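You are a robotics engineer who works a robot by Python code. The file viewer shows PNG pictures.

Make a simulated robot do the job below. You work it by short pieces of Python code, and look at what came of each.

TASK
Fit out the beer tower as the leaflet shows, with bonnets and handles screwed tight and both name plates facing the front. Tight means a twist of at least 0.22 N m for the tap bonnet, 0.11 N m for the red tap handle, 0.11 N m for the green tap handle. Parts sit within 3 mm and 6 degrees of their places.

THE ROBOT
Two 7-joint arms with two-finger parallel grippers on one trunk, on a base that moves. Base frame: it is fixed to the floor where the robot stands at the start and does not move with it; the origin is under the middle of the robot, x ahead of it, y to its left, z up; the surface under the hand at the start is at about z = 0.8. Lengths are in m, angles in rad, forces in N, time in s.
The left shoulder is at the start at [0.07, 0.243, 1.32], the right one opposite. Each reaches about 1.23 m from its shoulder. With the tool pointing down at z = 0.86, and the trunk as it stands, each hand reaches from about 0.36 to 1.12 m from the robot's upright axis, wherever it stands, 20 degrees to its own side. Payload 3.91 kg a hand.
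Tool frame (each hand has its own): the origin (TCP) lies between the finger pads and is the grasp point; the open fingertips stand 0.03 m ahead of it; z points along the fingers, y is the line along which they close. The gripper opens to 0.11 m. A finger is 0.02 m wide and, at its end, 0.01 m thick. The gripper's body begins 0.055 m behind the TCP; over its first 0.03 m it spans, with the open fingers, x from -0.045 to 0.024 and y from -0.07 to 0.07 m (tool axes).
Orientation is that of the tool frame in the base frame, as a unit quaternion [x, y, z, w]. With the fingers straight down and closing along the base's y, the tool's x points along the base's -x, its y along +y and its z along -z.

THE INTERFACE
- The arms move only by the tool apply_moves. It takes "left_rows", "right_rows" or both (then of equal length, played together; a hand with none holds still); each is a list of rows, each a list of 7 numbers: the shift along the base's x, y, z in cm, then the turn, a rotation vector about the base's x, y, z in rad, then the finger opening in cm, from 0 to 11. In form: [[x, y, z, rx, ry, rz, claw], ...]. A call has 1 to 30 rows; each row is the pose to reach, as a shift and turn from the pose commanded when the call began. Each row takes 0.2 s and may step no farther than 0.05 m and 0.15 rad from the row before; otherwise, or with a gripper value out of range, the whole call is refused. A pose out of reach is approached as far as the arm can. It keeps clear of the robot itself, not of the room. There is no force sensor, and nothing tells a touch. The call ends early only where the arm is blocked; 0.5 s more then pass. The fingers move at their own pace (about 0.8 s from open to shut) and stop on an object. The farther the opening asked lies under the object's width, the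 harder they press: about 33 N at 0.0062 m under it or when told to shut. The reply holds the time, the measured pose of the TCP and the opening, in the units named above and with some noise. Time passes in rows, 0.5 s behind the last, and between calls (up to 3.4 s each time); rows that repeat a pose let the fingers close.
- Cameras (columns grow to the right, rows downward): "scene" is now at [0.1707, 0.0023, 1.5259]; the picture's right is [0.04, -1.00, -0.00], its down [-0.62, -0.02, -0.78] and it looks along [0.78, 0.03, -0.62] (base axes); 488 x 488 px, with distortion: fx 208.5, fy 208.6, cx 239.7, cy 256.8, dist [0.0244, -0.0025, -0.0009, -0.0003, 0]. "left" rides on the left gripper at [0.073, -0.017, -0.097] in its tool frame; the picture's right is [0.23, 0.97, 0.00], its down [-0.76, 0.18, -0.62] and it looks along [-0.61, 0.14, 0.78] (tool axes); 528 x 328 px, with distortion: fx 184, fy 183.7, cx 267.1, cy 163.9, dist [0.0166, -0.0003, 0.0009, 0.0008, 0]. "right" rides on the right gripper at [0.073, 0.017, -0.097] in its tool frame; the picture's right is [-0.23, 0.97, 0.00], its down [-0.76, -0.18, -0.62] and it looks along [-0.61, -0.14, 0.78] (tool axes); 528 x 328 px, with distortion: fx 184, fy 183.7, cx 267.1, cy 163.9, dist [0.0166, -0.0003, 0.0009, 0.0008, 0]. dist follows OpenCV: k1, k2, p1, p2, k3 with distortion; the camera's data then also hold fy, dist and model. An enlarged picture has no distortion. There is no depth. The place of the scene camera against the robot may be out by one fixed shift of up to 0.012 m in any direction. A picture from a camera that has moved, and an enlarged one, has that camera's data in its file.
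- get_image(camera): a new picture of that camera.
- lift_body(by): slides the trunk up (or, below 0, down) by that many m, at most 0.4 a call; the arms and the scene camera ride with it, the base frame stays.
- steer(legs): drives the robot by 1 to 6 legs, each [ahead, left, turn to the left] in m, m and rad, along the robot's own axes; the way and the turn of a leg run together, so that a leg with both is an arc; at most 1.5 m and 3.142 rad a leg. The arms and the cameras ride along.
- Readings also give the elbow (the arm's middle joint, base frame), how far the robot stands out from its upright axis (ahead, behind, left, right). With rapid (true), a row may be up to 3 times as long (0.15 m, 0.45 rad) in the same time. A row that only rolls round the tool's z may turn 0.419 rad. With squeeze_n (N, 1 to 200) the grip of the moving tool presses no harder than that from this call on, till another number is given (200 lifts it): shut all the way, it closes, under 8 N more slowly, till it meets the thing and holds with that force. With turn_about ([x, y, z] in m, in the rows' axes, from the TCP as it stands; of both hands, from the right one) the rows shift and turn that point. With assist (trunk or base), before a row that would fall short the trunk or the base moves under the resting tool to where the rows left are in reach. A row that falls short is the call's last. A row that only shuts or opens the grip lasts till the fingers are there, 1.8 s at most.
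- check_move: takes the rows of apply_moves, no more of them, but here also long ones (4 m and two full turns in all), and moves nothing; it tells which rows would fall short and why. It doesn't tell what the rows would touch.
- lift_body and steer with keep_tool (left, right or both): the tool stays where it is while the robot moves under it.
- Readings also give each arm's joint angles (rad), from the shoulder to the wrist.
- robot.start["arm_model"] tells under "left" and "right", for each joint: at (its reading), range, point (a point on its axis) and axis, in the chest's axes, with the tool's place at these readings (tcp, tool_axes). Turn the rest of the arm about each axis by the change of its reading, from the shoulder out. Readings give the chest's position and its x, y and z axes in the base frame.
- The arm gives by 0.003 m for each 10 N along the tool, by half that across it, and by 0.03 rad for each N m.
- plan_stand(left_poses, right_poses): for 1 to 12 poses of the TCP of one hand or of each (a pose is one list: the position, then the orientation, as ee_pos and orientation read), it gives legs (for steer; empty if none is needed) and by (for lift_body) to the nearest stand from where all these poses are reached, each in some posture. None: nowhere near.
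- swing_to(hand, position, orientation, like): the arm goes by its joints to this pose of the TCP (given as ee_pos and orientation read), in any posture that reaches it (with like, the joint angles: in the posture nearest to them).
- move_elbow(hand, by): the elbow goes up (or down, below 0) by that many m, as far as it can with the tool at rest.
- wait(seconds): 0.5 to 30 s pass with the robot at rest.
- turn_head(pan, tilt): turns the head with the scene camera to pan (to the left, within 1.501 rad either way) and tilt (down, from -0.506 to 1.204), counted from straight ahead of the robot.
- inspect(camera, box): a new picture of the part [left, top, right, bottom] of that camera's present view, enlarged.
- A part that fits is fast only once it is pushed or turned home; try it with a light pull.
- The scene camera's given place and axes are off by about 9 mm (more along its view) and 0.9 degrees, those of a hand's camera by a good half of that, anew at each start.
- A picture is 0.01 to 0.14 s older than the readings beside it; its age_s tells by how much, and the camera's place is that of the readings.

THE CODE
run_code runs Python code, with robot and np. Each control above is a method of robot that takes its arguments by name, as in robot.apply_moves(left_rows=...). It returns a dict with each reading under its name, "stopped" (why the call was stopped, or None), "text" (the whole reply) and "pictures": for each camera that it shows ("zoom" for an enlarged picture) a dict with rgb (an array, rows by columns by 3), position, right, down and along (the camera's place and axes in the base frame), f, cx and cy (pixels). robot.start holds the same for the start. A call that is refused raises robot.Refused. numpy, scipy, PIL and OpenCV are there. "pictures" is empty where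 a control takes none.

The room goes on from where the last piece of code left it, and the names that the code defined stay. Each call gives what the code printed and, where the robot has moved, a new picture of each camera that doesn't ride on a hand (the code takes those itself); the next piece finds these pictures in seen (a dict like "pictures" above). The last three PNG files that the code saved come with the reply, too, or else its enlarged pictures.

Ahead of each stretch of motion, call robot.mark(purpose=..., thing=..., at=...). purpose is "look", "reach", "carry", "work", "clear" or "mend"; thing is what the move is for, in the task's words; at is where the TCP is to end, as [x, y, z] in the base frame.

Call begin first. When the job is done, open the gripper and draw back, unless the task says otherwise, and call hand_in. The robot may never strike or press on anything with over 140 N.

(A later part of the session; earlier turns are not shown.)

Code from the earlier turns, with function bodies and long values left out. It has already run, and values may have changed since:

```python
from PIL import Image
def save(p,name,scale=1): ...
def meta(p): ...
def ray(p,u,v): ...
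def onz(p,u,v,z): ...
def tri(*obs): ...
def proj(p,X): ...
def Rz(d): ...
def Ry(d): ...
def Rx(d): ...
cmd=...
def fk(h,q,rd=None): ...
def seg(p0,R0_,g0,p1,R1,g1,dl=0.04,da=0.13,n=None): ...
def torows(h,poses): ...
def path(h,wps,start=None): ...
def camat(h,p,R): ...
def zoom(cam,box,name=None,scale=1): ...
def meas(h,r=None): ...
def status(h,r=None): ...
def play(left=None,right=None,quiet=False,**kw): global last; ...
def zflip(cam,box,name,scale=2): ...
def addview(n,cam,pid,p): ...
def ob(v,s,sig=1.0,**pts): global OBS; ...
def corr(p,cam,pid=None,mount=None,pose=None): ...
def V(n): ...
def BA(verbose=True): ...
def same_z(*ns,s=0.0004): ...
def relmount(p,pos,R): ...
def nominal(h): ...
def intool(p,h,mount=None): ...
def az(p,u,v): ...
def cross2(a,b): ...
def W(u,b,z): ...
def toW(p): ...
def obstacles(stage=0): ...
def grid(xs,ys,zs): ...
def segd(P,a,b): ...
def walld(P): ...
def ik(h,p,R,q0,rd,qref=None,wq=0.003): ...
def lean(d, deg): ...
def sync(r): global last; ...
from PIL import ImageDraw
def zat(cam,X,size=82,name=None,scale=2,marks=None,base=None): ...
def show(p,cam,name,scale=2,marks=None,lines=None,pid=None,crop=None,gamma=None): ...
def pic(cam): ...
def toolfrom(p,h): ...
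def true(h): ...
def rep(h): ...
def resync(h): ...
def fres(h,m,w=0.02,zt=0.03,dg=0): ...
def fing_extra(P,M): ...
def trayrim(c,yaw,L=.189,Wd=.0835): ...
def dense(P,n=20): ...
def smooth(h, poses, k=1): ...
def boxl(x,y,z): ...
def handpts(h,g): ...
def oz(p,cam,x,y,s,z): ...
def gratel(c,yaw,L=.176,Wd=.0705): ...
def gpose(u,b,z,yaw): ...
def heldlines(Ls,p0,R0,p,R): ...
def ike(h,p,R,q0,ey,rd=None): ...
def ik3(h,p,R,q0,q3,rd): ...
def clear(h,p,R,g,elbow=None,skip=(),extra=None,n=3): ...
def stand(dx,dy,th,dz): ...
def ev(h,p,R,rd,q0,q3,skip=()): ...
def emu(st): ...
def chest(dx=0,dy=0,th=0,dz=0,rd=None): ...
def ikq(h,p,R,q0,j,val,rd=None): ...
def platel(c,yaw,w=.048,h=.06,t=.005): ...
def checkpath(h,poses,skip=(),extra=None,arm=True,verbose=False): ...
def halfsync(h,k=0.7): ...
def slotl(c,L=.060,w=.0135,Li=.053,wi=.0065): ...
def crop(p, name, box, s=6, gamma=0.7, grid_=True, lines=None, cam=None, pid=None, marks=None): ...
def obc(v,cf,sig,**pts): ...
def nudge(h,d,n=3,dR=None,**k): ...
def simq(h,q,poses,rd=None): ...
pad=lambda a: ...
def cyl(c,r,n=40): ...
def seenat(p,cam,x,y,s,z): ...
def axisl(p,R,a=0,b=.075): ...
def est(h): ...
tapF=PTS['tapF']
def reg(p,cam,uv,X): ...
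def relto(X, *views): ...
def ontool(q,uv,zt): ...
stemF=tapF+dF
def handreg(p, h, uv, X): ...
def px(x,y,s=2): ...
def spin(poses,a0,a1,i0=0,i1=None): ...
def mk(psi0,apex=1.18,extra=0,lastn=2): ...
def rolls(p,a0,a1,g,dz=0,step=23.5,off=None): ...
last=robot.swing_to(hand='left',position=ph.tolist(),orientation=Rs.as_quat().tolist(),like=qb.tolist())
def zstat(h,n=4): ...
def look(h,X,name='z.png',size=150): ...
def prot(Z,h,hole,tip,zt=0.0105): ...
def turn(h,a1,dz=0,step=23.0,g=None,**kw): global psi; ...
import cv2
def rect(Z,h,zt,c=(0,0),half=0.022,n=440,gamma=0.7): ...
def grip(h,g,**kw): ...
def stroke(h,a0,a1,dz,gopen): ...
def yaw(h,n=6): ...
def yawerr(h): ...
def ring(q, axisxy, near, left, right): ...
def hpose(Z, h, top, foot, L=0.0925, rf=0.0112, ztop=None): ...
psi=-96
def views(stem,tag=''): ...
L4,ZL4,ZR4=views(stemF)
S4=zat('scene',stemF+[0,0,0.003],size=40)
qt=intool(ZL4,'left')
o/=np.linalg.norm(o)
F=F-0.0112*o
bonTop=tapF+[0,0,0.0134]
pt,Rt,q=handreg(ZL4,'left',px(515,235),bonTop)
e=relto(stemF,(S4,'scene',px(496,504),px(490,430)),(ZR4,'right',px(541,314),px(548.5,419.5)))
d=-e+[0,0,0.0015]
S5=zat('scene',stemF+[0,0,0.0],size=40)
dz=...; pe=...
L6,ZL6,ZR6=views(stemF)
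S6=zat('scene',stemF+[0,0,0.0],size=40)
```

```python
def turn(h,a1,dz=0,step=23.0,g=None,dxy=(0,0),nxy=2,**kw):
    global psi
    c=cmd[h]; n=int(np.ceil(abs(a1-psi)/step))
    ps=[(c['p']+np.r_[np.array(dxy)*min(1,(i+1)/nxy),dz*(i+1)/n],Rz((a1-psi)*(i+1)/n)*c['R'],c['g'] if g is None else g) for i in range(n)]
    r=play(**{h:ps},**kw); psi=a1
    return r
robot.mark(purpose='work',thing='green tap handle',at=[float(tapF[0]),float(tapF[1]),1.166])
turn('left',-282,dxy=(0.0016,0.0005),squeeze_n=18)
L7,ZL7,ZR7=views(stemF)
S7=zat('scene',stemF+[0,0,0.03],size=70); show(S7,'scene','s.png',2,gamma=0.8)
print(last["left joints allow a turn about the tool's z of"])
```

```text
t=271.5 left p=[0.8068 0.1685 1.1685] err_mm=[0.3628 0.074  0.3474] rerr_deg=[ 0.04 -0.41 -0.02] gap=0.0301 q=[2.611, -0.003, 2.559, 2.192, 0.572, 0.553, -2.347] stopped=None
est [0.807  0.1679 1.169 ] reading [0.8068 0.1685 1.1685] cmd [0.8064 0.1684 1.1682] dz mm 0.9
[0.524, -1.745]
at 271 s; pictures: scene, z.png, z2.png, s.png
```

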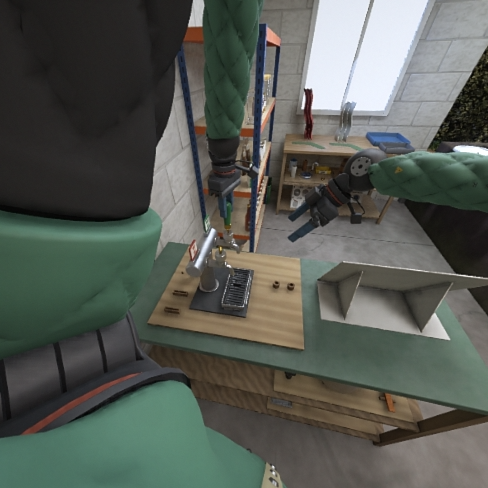

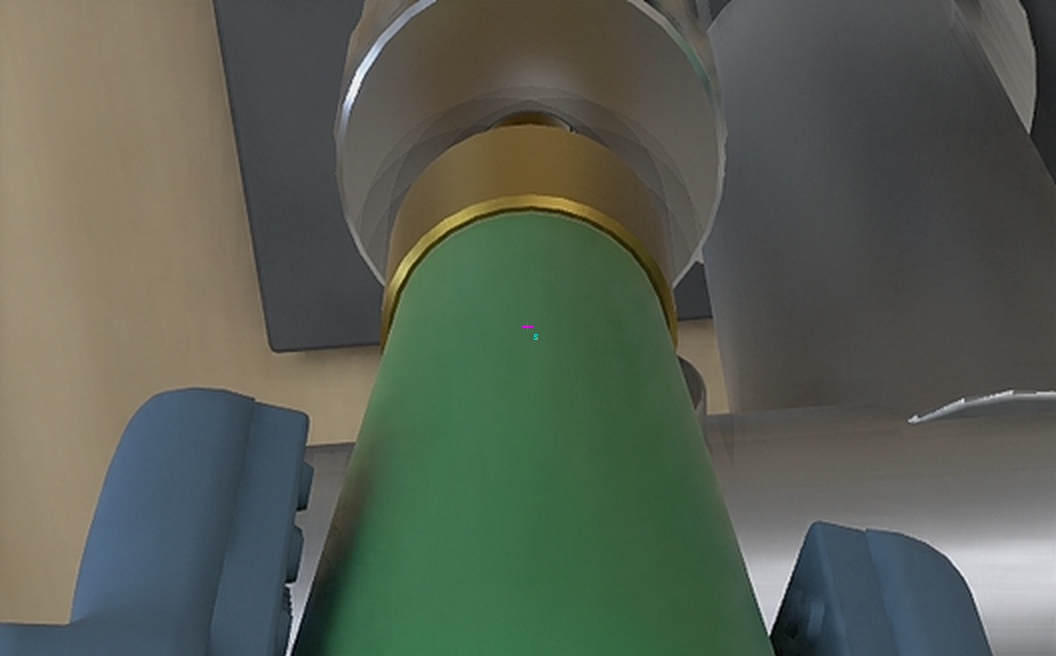

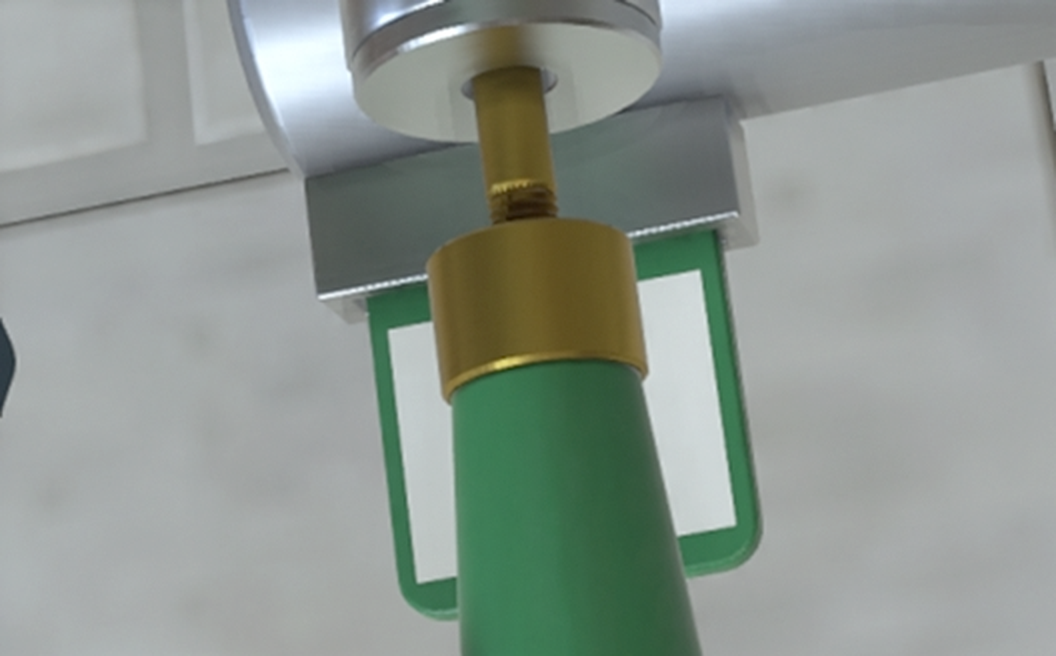

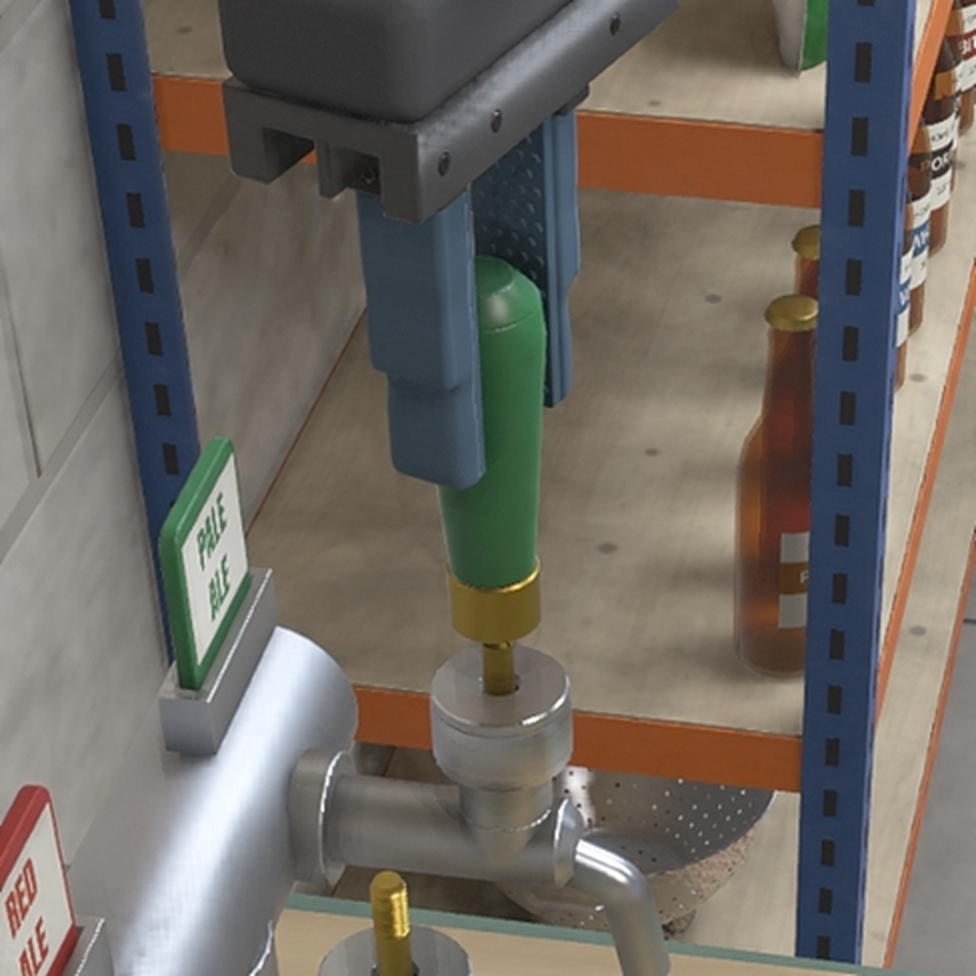

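```python
nudge('left',(0,0,0.004),n=2)
L8,ZL8,ZR8=views(stemF)
for a in (330,260,180):
    r=robot.check_move(left_rows=[[0,0,0,0,0,float(np.radians(x)),4.2] for x in np.linspace(0,a,16)[1:]]); print(a,r['text'][:300])
```

```text
t=272.2 left p=[0.8079 0.1691 1.1729] err_mm=[1.4628 0.674  0.7474] rerr_deg=[ 0.13 -0.34 -0.02] gap=0.0301 q=[2.615, -0.009, 2.559, 2.194, 0.571, 0.557, -2.346] stopped=None
est [0.8073 0.1683 1.1715] reading [0.8079 0.1691 1.1729] cmd [0.8064 0.1684 1.1722] dz mm -0.7
330 left hand would fall short: row 15 (row 15: the arm would meet the robot's body; short by 0.0 m and 0.07 rad; another posture of the arm reaches the last pose; with assist the robot looks for a place from which the rows are in reach)
260 every row is in reach
180 every row is in reach
at 272 s; pictures: scene, z.png, z2.png
```

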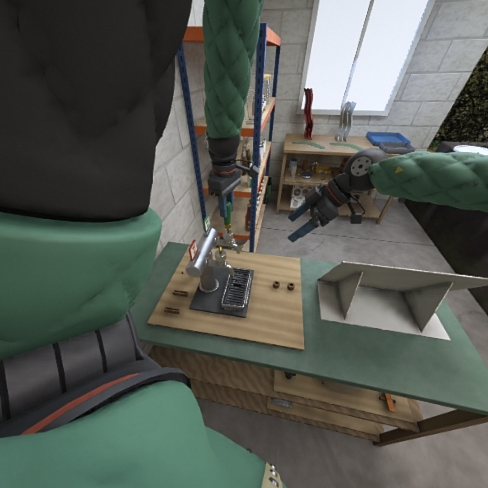

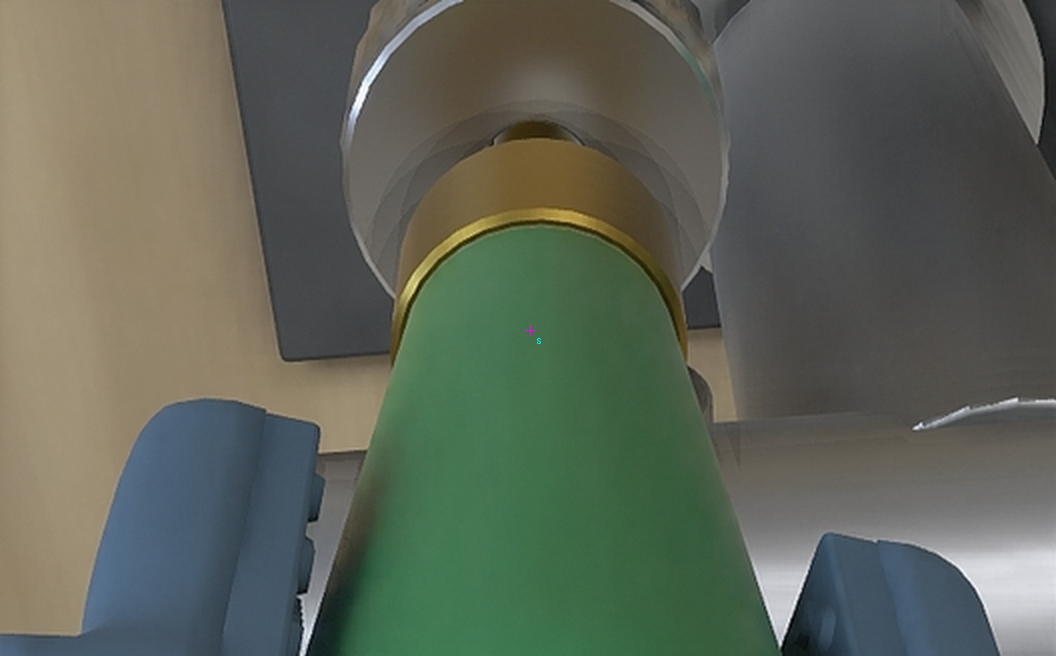

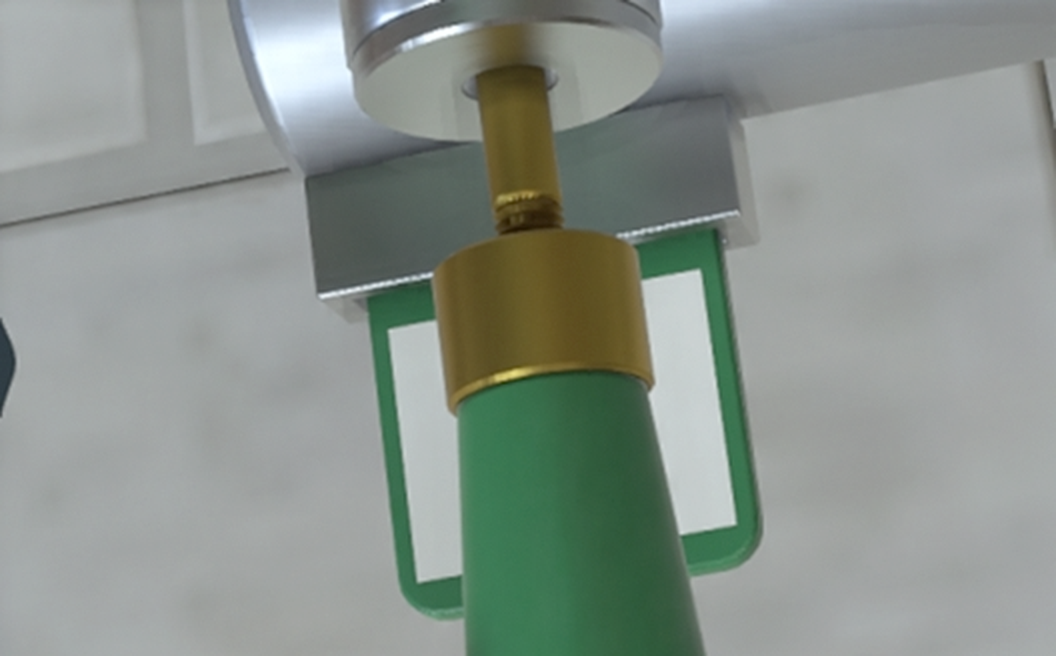

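```python
robot.mark(purpose='work',thing='green tap handle',at=[float(tapF[0]),float(tapF[1]),1.166])
turn('left',-308,dz=-0.0042,step=9)
ZRa=zat('right',stemF,size=60)
y0=None
grip('left',4.3,quiet=True); y0=yawerr('left')
turn('left',32); grip('left',0)
turn('left',-308,dz=-0.0012)
print('torque',(yawerr('left')-y0)/0.03)
L9,ZL9,ZR9=views(stemF)
Image.fromarray(np.hstack([z['rgb'][:240,150:390] for z in (ZR6,ZR7,ZRa,ZR9)])).resize((1440,360),Image.LANCZOS).save('c.png')
```

```text
t=273.2 left p=[0.8065 0.168  1.1707] err_mm=[ 0.0628 -0.426   2.7474] rerr_deg=[-0.36 -0.05 -0.05] gap=0.0301 q=[2.608, -0.005, 2.555, 2.19, 0.585, 0.562, -2.817] stopped=None
t=277.7 left p=[0.8063 0.1683 1.1694] err_mm=[-0.1372 -0.126   1.4474] rerr_deg=[0.02 0.36 0.16] gap=0.0429 q=[2.351, -0.29, 2.286, 2.189, 1.073, 0.869, 2.714] stopped=None
t=278.9 left p=[0.8065 0.168  1.1689] err_mm=[ 0.0628 -0.426   0.9474] rerr_deg=[0.05 0.25 0.27] gap=0.0299 q=[2.351, -0.291, 2.286, 2.189, 1.079, 0.866, 2.712] stopped=None
t=282.3 left p=[0.8069 0.1685 1.1663] err_mm=[ 0.4628  0.074  -0.4526] rerr_deg=[-0.21 -0.36 -0.05] gap=0.0299 q=[2.604, -0.003, 2.557, 2.196, 0.599, 0.552, -2.827] stopped=None
torque -0.06878511948935634
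est [0.8066 0.1683 1.1661] reading [0.8069 0.1685 1.1663] cmd [0.8064 0.1684 1.1668] dz mm -0.6
at 282 s; pictures: scene, z.png, z2.png, c.png
```

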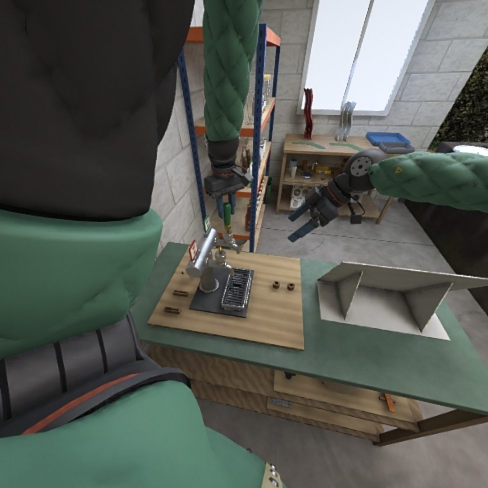

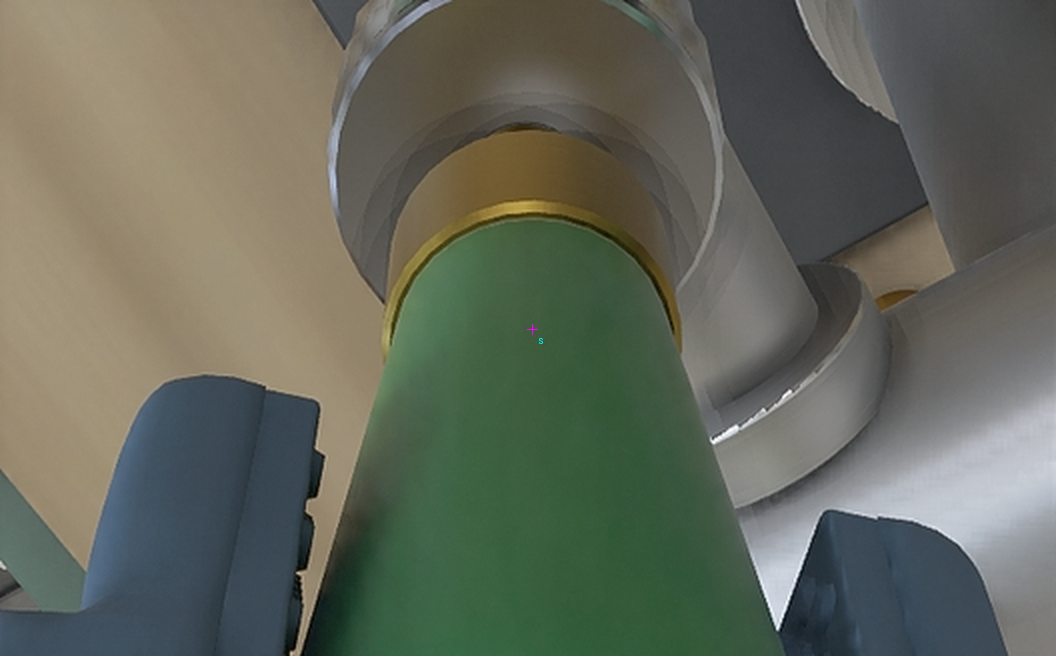

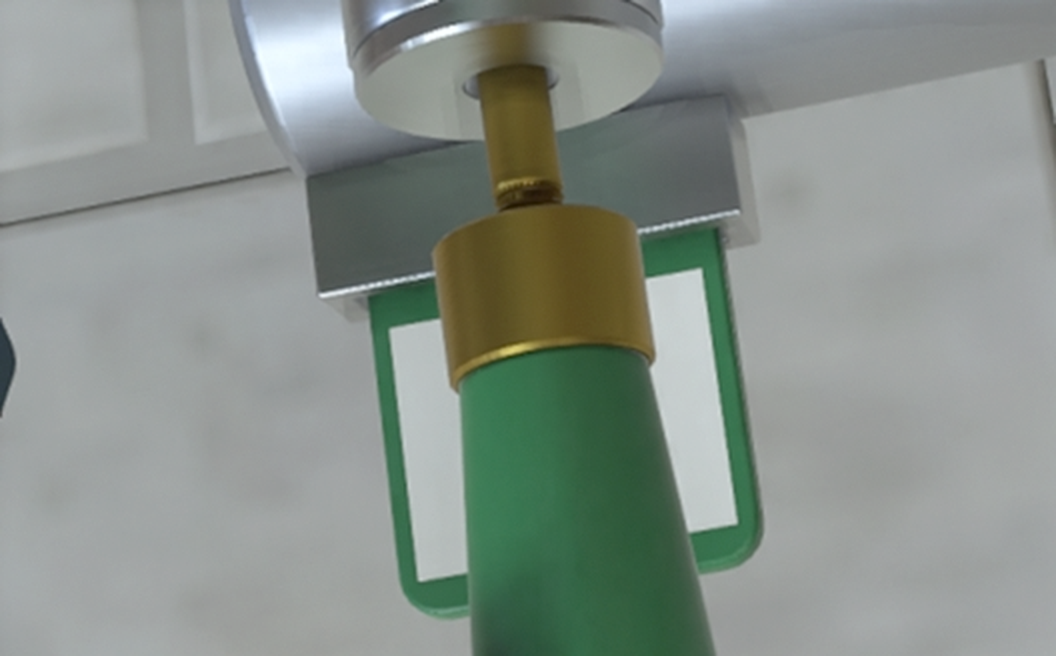

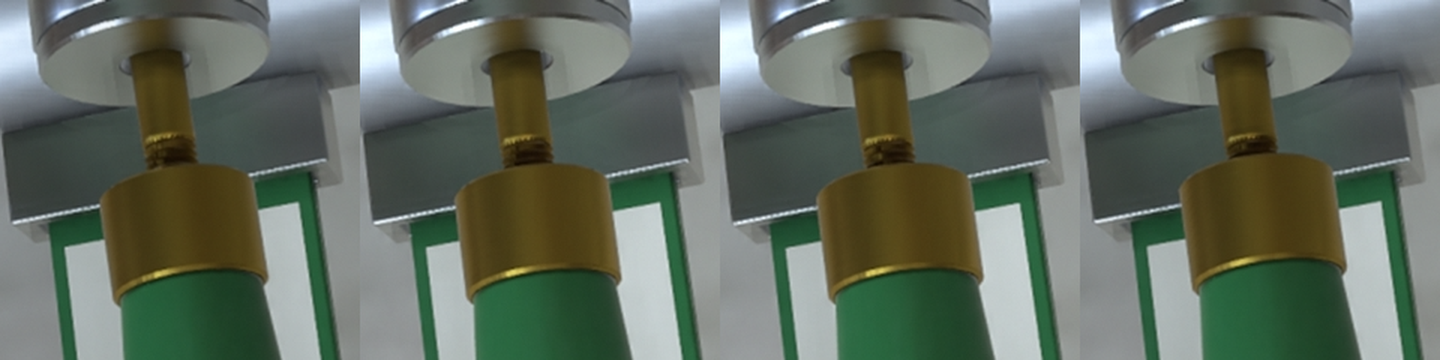

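```python
grip('left',4.3,quiet=True)
turn('left',32,quiet=True); grip('left',0)
ZZ=[ZR9]
for a in (-138,-308):
    turn('left',a,dz=-0.0006); T=(yawerr('left')-y0)/0.03; print('torque %.2f'%T)
    ZZ.append(zat('right',stemF,size=60))
    if T>0.2: break
Image.fromarray(np.hstack([z['rgb'][:240,150:390] for z in ZZ])).resize((480*len(ZZ),480),Image.LANCZOS).save('c.png')
```

```text
t=287.7 left p=[0.808  0.1679 1.1656] err_mm=[ 1.5628 -0.526  -1.1526] rerr_deg=[-0.14  0.08 -0.2 ] gap=0.0298 q=[2.354, -0.286, 2.293, 2.19, 1.079, 0.859, 2.707] stopped=None
t=289.8 left p=[0.8072 0.1685 1.1657] err_mm=[ 0.7628  0.074  -0.4526] rerr_deg=[-0.43 -0.16 -0.16] gap=0.03 q=[2.609, 0.007, 2.562, 2.194, 0.576, 0.548, 0.157] stopped=None
torque -0.14
t=291.8 left p=[0.8065 0.1675 1.1657] err_mm=[ 0.0628 -0.926   0.1474] rerr_deg=[ 0.15 -0.05 -0.2 ] gap=0.03 q=[2.597, -0.009, 2.557, 2.192, 0.593, 0.553, -2.82] stopped=None
torque -0.18
at 292 s; pictures: scene, c.png
```

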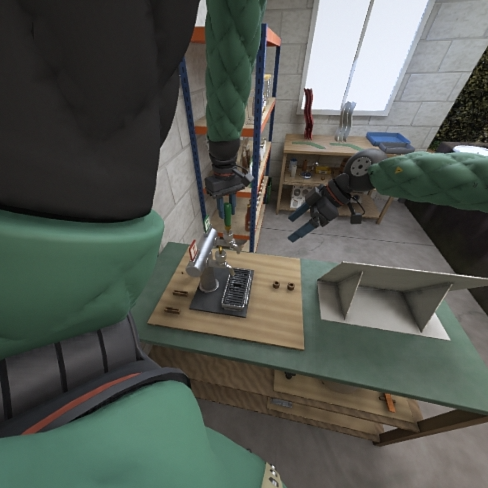

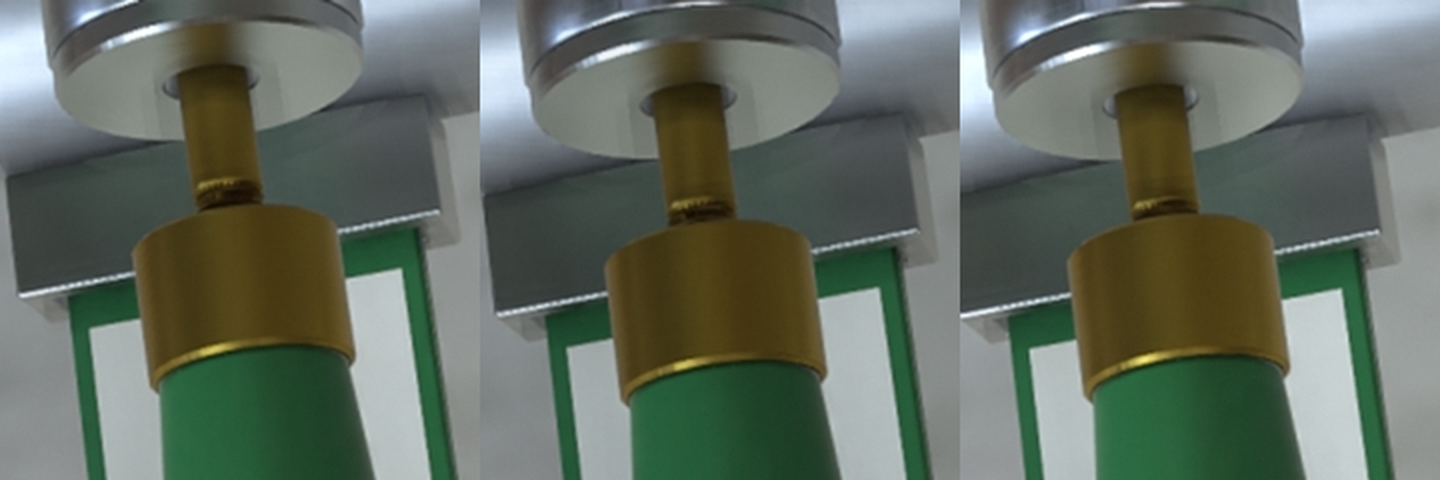

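```python
grip('left',4.3,quiet=True)
turn('left',32,quiet=True); grip('left',0)
turn('left',-118,dz=-0.0006); yb=yawerr('left'); print('base',(yb-y0)/0.03)
yb=y0-0.13*0.03
for k in range(9):
    turn('left',psi-20,step=10.1,quiet=True); T=(yawerr('left')-yb)/0.03
    print(psi,'torque %.2f'%T,'gap',last['left_finger_gap'])
    if T>0.27: break
L10,ZL10,ZR10=views(stemF)
```

```text
t=297.5 left p=[0.8062 0.1676 1.1657] err_mm=[-0.2372 -0.826   0.1474] rerr_deg=[0.05 0.25 0.05] gap=0.0301 q=[2.339, -0.297, 2.279, 2.19, 1.094, 0.874, 2.698] stopped=None
t=299.5 left p=[0.8064 0.1684 1.1651] err_mm=[-0.0372 -0.026   0.1474] rerr_deg=[-0.2  -0.12 -0.15] gap=0.0301 q=[2.602, 0.0, 2.562, 2.192, 0.581, 0.55, 0.504] stopped=None
base -0.15125023012374403
-138 torque -0.01 gap 0.0301
-158 torque 0.02 gap 0.0301
-178 torque -0.00 gap 0.0301
-198 torque 0.22 gap 0.0301
-218 torque 0.05 gap 0.0301
-238 torque 0.07 gap 0.0301
-258 torque 0.01 gap 0.0301
-278 torque 0.13 gap 0.0301
-298 torque 0.20 gap 0.0301
est [0.8057 0.1667 1.1639] reading [0.8054 0.1668 1.1648] cmd [0.8064 0.1684 1.165 ] dz mm -1.1
at 308 s; pictures: scene, z.png, z2.png
```

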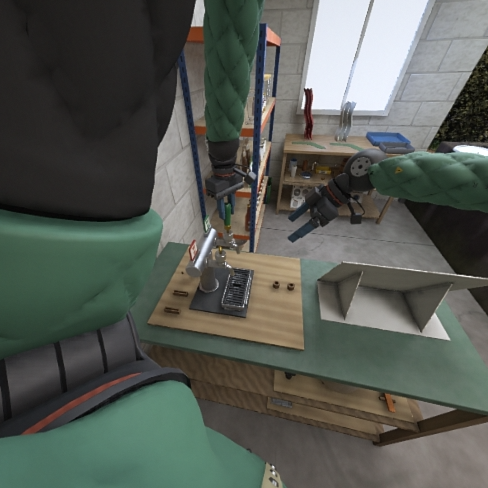

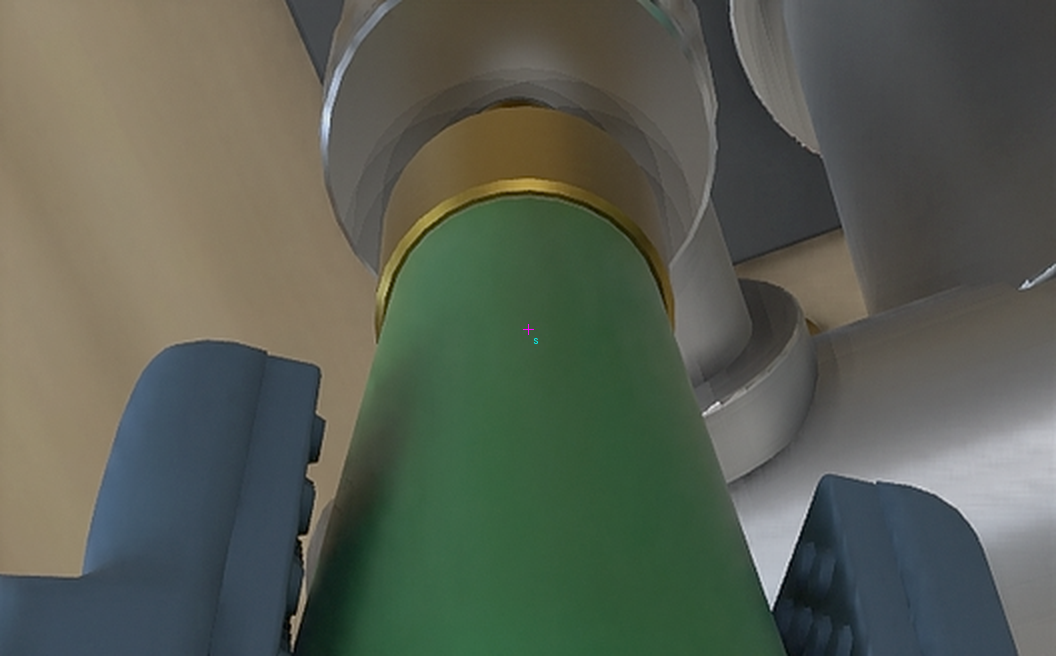

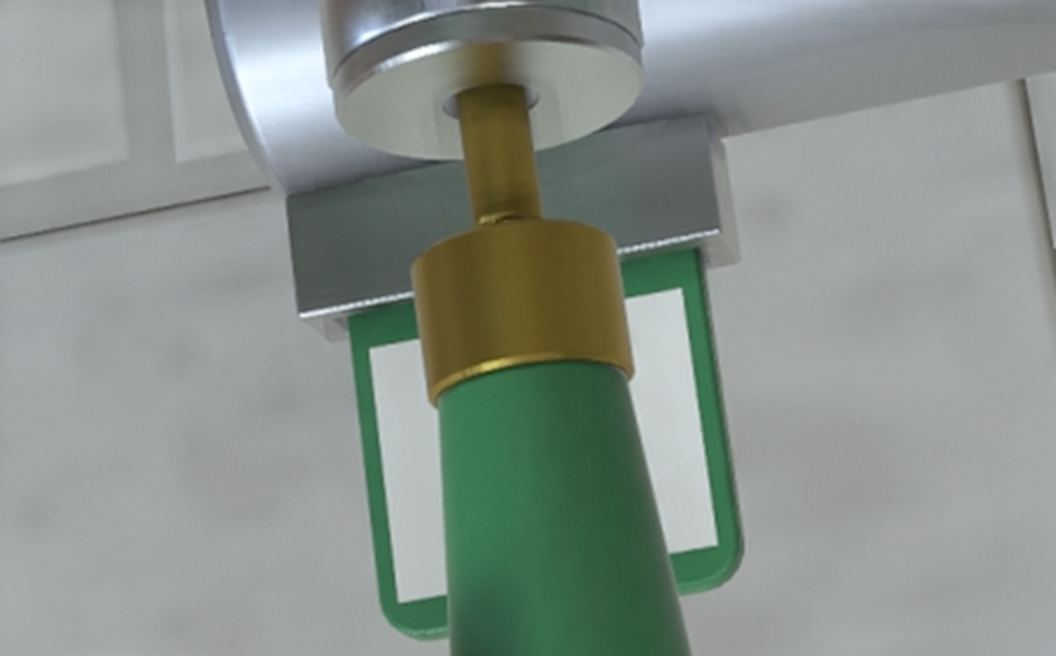

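```python
robot.mark(purpose='work',thing='green tap handle',at=[float(tapF[0]),float(tapF[1]),1.163])
nudge('left',(0,0,-0.0025),n=2,squeeze_n=200); print('torque %.2f'%((yawerr('left')-yb)/0.03))
ZZ=[zat('right',stemF,size=60)]
for a in (-304,-311):
    turn('left',a,step=3.6); print('torque %.2f'%((yawerr('left')-yb)/0.03))
    ZZ.append(zat('right',stemF,size=60))
print(last["left joints allow a turn about the tool's z of"])
Image.fromarray(np.hstack([z['rgb'][:240,150:390] for z in ZZ])).resize((480*len(ZZ),480),Image.LANCZOS).save('c.png')
```

```text
t=308.4 left p=[0.8066 0.1688 1.1649] err_mm=[0.1628 0.374  2.4474] rerr_deg=[-0.33 -0.33  0.16] gap=0.0295 q=[2.604, 0.003, 2.56, 2.196, 0.59, 0.545, -2.642] stopped=None
torque 0.17
t=309.3 left p=[0.8069 0.168  1.1642] err_mm=[ 0.4628 -0.426   1.7474] rerr_deg=[ 0.01 -0.26  0.21] gap=0.0294 q=[2.595, -0.009, 2.553, 2.194, 0.607, 0.553, -2.759] stopped=None
torque 0.21
t=310.0 left p=[0.8068 0.1684 1.1639] err_mm=[ 0.3628 -0.026   1.4474] rerr_deg=[-0.1   0.21  0.29] gap=0.0295 q=[2.597, -0.002, 2.559, 2.19, 0.583, 0.555, -2.859] stopped=None
torque 0.24
[0.0, -1.92]
at 310 s; pictures: scene, c.png
```

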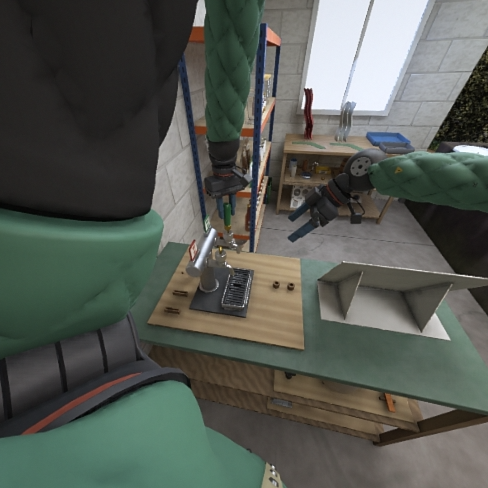

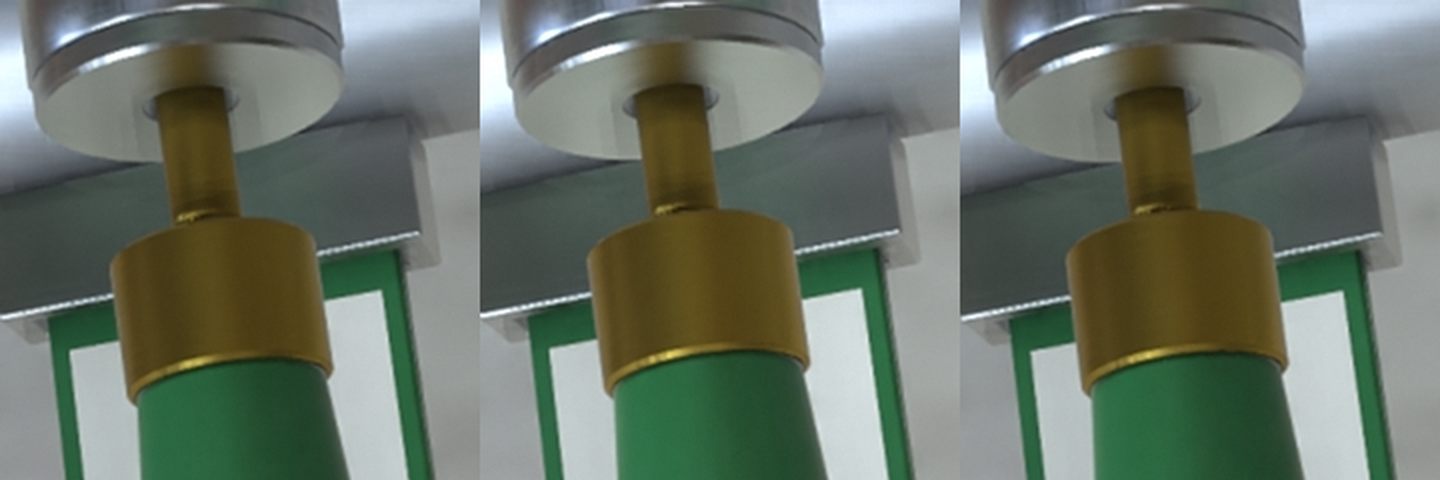

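```python
ya=yawerr('left'); q7a=last['left_joint angles'][6]
grip('left',4.3); yr=yawerr('left'); print('released: torque by yaw %.2f by q7 %.2f'%((ya-yr)/0.03,(q7a-last['left_joint angles'][6])/0.03))
turn('left',-62,dz=0.001); grip('left',0); y1=yawerr('left')
def rimpic():
    Z=zat('left',stemF+[0,0,0.004],size=88); return rect(Z,'left',0.068,half=0.014,n=700,gamma=0.7)[:330]
RP=[rimpic()]; ZZ=[zat('right',stemF,size=60)]
for a in (-72,-84,-96):
    turn('left',a,step=6.1,dz=-0.0005); print('torque %.2f'%((yawerr('left')-y1)/0.03))
    RP.append(rimpic()); ZZ.append(zat('right',stemF,size=60))
Image.fromarray(np.vstack(RP)).save('c2.png')
Image.fromarray(np.hstack([z['rgb'][:240,150:390] for z in ZZ])).resize((400*len(ZZ),400),Image.LANCZOS).save('c.png')
```

```text
t=311.4 left p=[0.8079 0.1703 1.1634] err_mm=[1.4628 1.874  0.9474] rerr_deg=[0.01 0.26 0.03] gap=0.0436 q=[2.592, -0.005, 2.555, 2.189, 0.592, 0.559, -2.869] stopped=None
released: torque by yaw 0.13 by q7 0.33
t=314.2 left p=[0.807  0.1679 1.1627] err_mm=[ 0.5628 -0.526  -0.7526] rerr_deg=[-0.16 -0.04  0.15] gap=0.0436 q=[2.342, -0.29, 2.286, 2.192, 1.098, 0.864, 1.052] stopped=None
t=314.9 left p=[0.8067 0.1675 1.163 ] err_mm=[ 0.2628 -0.926  -0.4526] rerr_deg=[-0.2   0.12  0.15] gap=0.0295 q=[2.34, -0.291, 2.285, 2.192, 1.096, 0.867, 1.054] stopped=None
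t=315.7 left p=[0.8063 0.1674 1.1626] err_mm=[-0.1372 -1.026  -0.3526] rerr_deg=[-0.09  0.07 -0.02] gap=0.0295 q=[2.37, -0.271, 2.313, 2.192, 1.065, 0.834, 0.902] stopped=None
torque -0.09
t=316.5 left p=[0.8068 0.1677 1.1625] err_mm=[ 0.3628 -0.726   0.0474] rerr_deg=[-0.17  0.15  0.  ] gap=0.0295 q=[2.395, -0.243, 2.344, 2.19, 1.026, 0.799, 0.724] stopped=None
torque -0.06
t=317.2 left p=[0.8067 0.1676 1.1625] err_mm=[ 0.2628 -0.826   0.5474] rerr_deg=[ 0.01  0.16 -0.08] gap=0.0295 q=[2.421, -0.218, 2.374, 2.19, 0.988, 0.764, 0.545] stopped=None
torque -0.14
at 317 s; pictures: scene, c2.png, c.png
```

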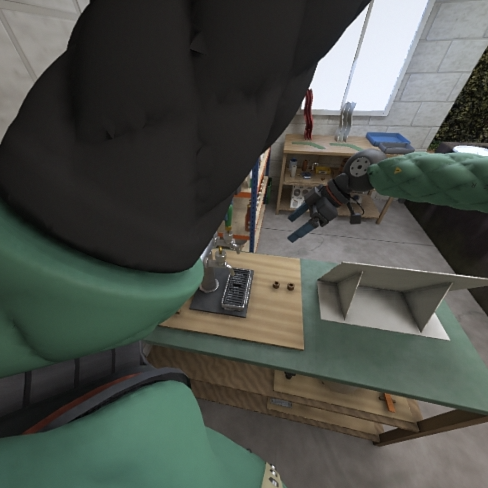

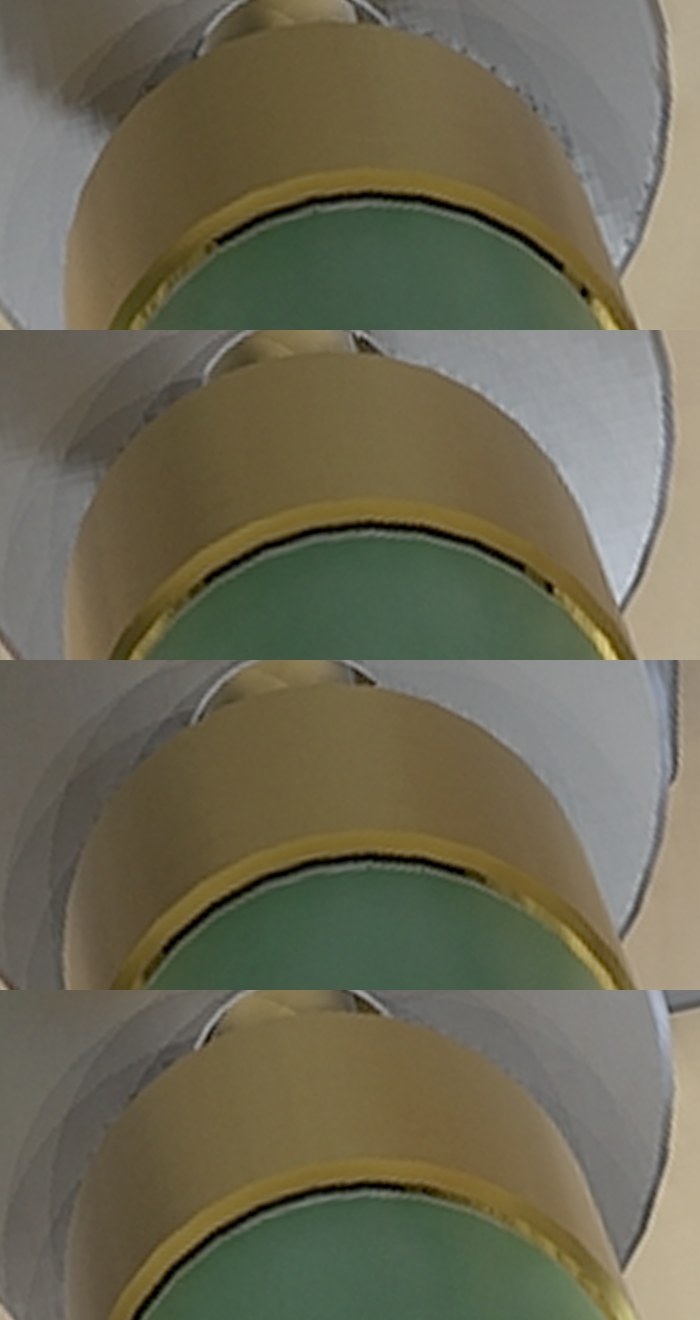

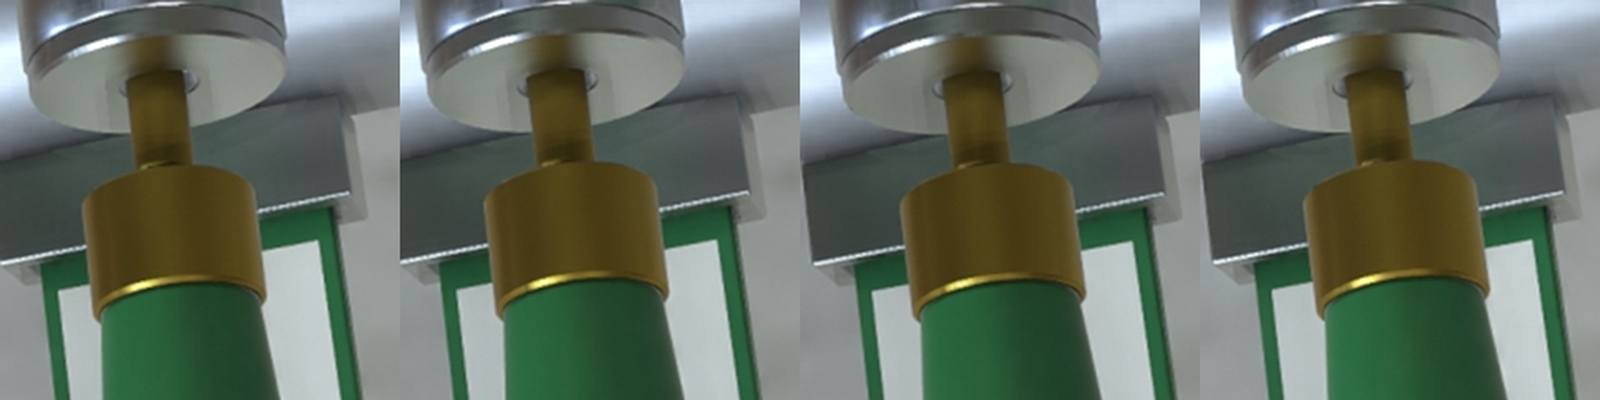

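```python
def gray(z): return cv2.cvtColor(z['rgb'],cv2.COLOR_RGB2GRAY).astype(np.float32)
tm=gray(ZR6)[8:60,178:325]
def regd(z):
    g=gray(z); r=cv2.matchTemplate(cv2.resize(g,None,fx=4,fy=4,interpolation=cv2.INTER_CUBIC),cv2.resize(tm,None,fx=4,fy=4,interpolation=cv2.INTER_CUBIC),cv2.TM_CCOEFF_NORMED)
    _,m,_,(x,y)=cv2.minMaxLoc(r); dx,dy=x/4-178,y/4-8
    M=np.float32([[1,0,-dx],[0,1,-dy]]); return cv2.warpAffine(z['rgb'],M,(528,328),flags=cv2.INTER_CUBIC)
seq=[ZR4,ZR6,ZR7,ZR8,ZRa,ZR9,ZR10,ZZ[0],ZZ[-1]]
A=[regd(z) for z in seq]
im=Image.fromarray(np.hstack([(255*(a[20:200,235:295]/255.)**0.65).astype(np.uint8) for a in A])).resize((60*9*3,180*5),Image.BICUBIC)
d=ImageDraw.Draw(im)
for y in range(20,200,10): d.line([0,(y-20)*5,im.width,(y-20)*5],fill=(0,255,255)) if y in (90,110) else None; d.text((2,(y-20)*5),str(y),fill=(255,0,0))
im.save('c.png')
```

```text
at 317 s; pictures: c.png
```

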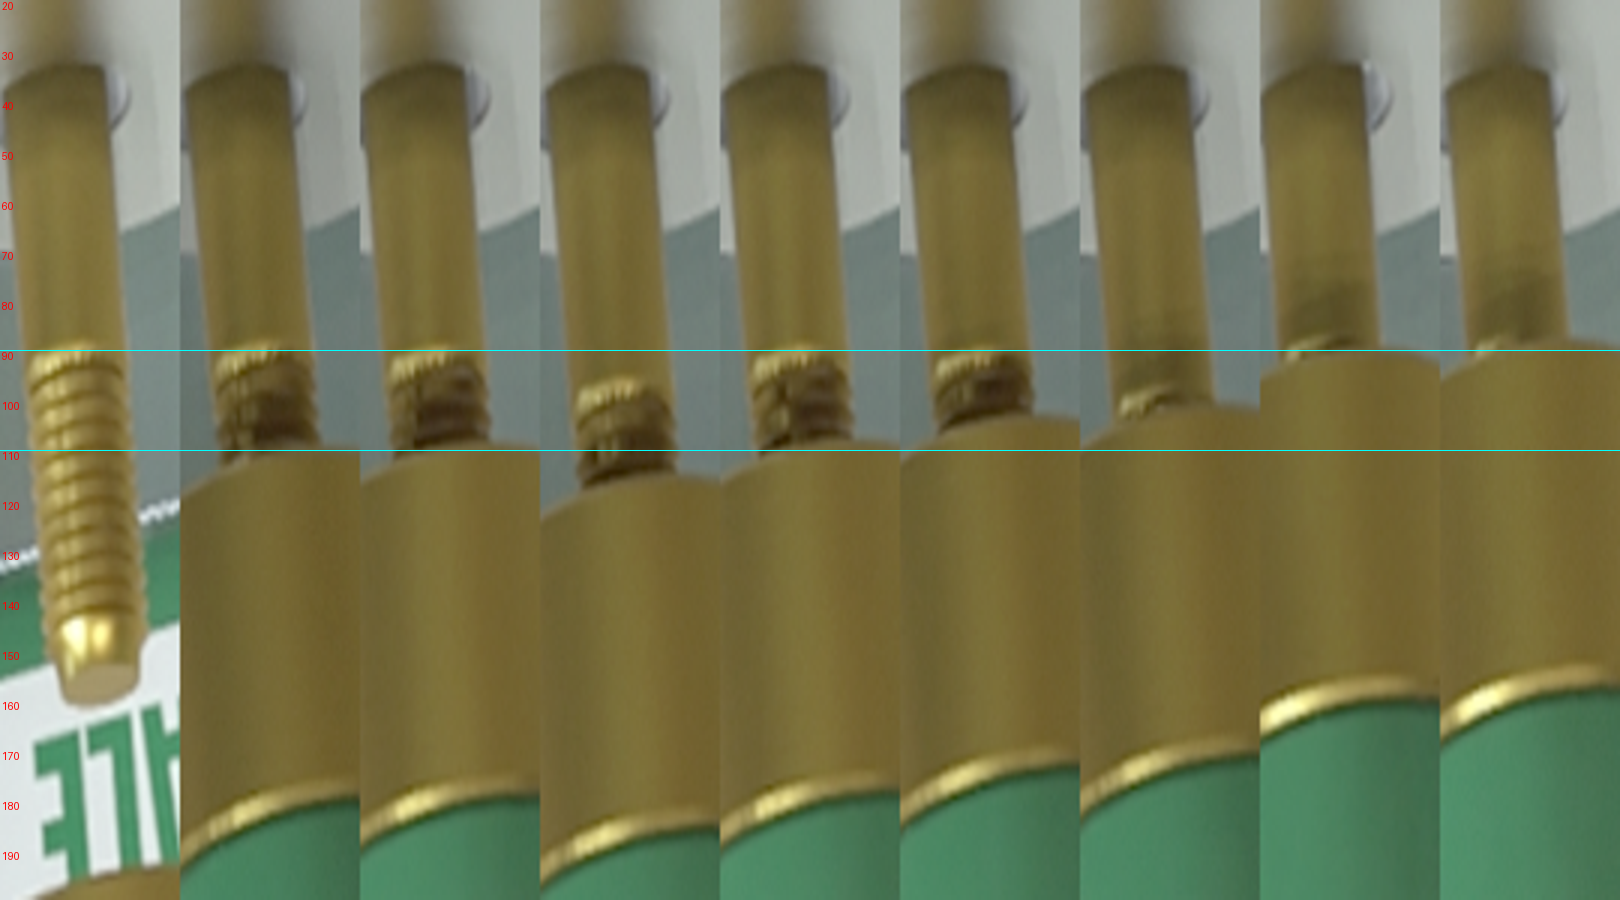

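```python
robot.mark(purpose='work',thing='green tap handle',at=[float(tapF[0]),float(tapF[1]),1.161])
yb=yawerr('left'); ZZ=[ZZ[-1]]
for k in range(10):
    turn('left',psi-21,step=10.6,dz=-0.00012,quiet=True); T=(yawerr('left')-yb)/0.03
    e=(np.array(last['left_ee_pos'])-cmd['left']['p'])*1000
    print(psi,'torque %.2f'%T,'gap',last['left_finger_gap'],e.round(1)); ZZ.append(zat('right',stemF,size=60))
    if T>0.3: break
def strip(seq,name='c.png'):
    A=[regd(z) for z in seq]; w=min(180,1600//len(A))
    im=Image.fromarray(np.hstack([(255*(a[20:200,235:295]/255.)**0.65).astype(np.uint8) for a in A])).resize((w*len(A),180*5),Image.BICUBIC)
    d=ImageDraw.Draw(im)
    for y in range(20,200,10): d.line([0,(y-20)*5,im.width,(y-20)*5],fill=(0,255,255)) if y in (90,150) else None; d.text((2,(y-20)*5),str(y),fill=(255,0,0))
    im.save(name)
strip(ZZ)
```

```text
-117 torque 0.09 gap 0.0295 [-0.5 -0.2  1.3]
-138 torque 0.01 gap 0.0295 [-0.6 -0.2  1.4]
-159 torque -0.14 gap 0.0295 [-0.4 -0.6  1.5]
-180 torque 0.05 gap 0.0295 [ 0.5 -0.5  1. ]
-201 torque 0.07 gap 0.0294 [ 0.7 -0.2  0.9]
-222 torque -0.05 gap 0.0294 [0.6 0.4 2.4]
-243 torque 0.10 gap 0.0294 [0.3 0.2 2.1]
-264 torque 0.12 gap 0.0294 [-0.  -0.3  2.2]
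-285 torque 0.22 gap 0.0294 [ 0.6 -0.6  1.2]
-306 torque 0.33 gap 0.0295 [-0.2 -0.1  1.8]
at 325 s; pictures: scene, c.png
```

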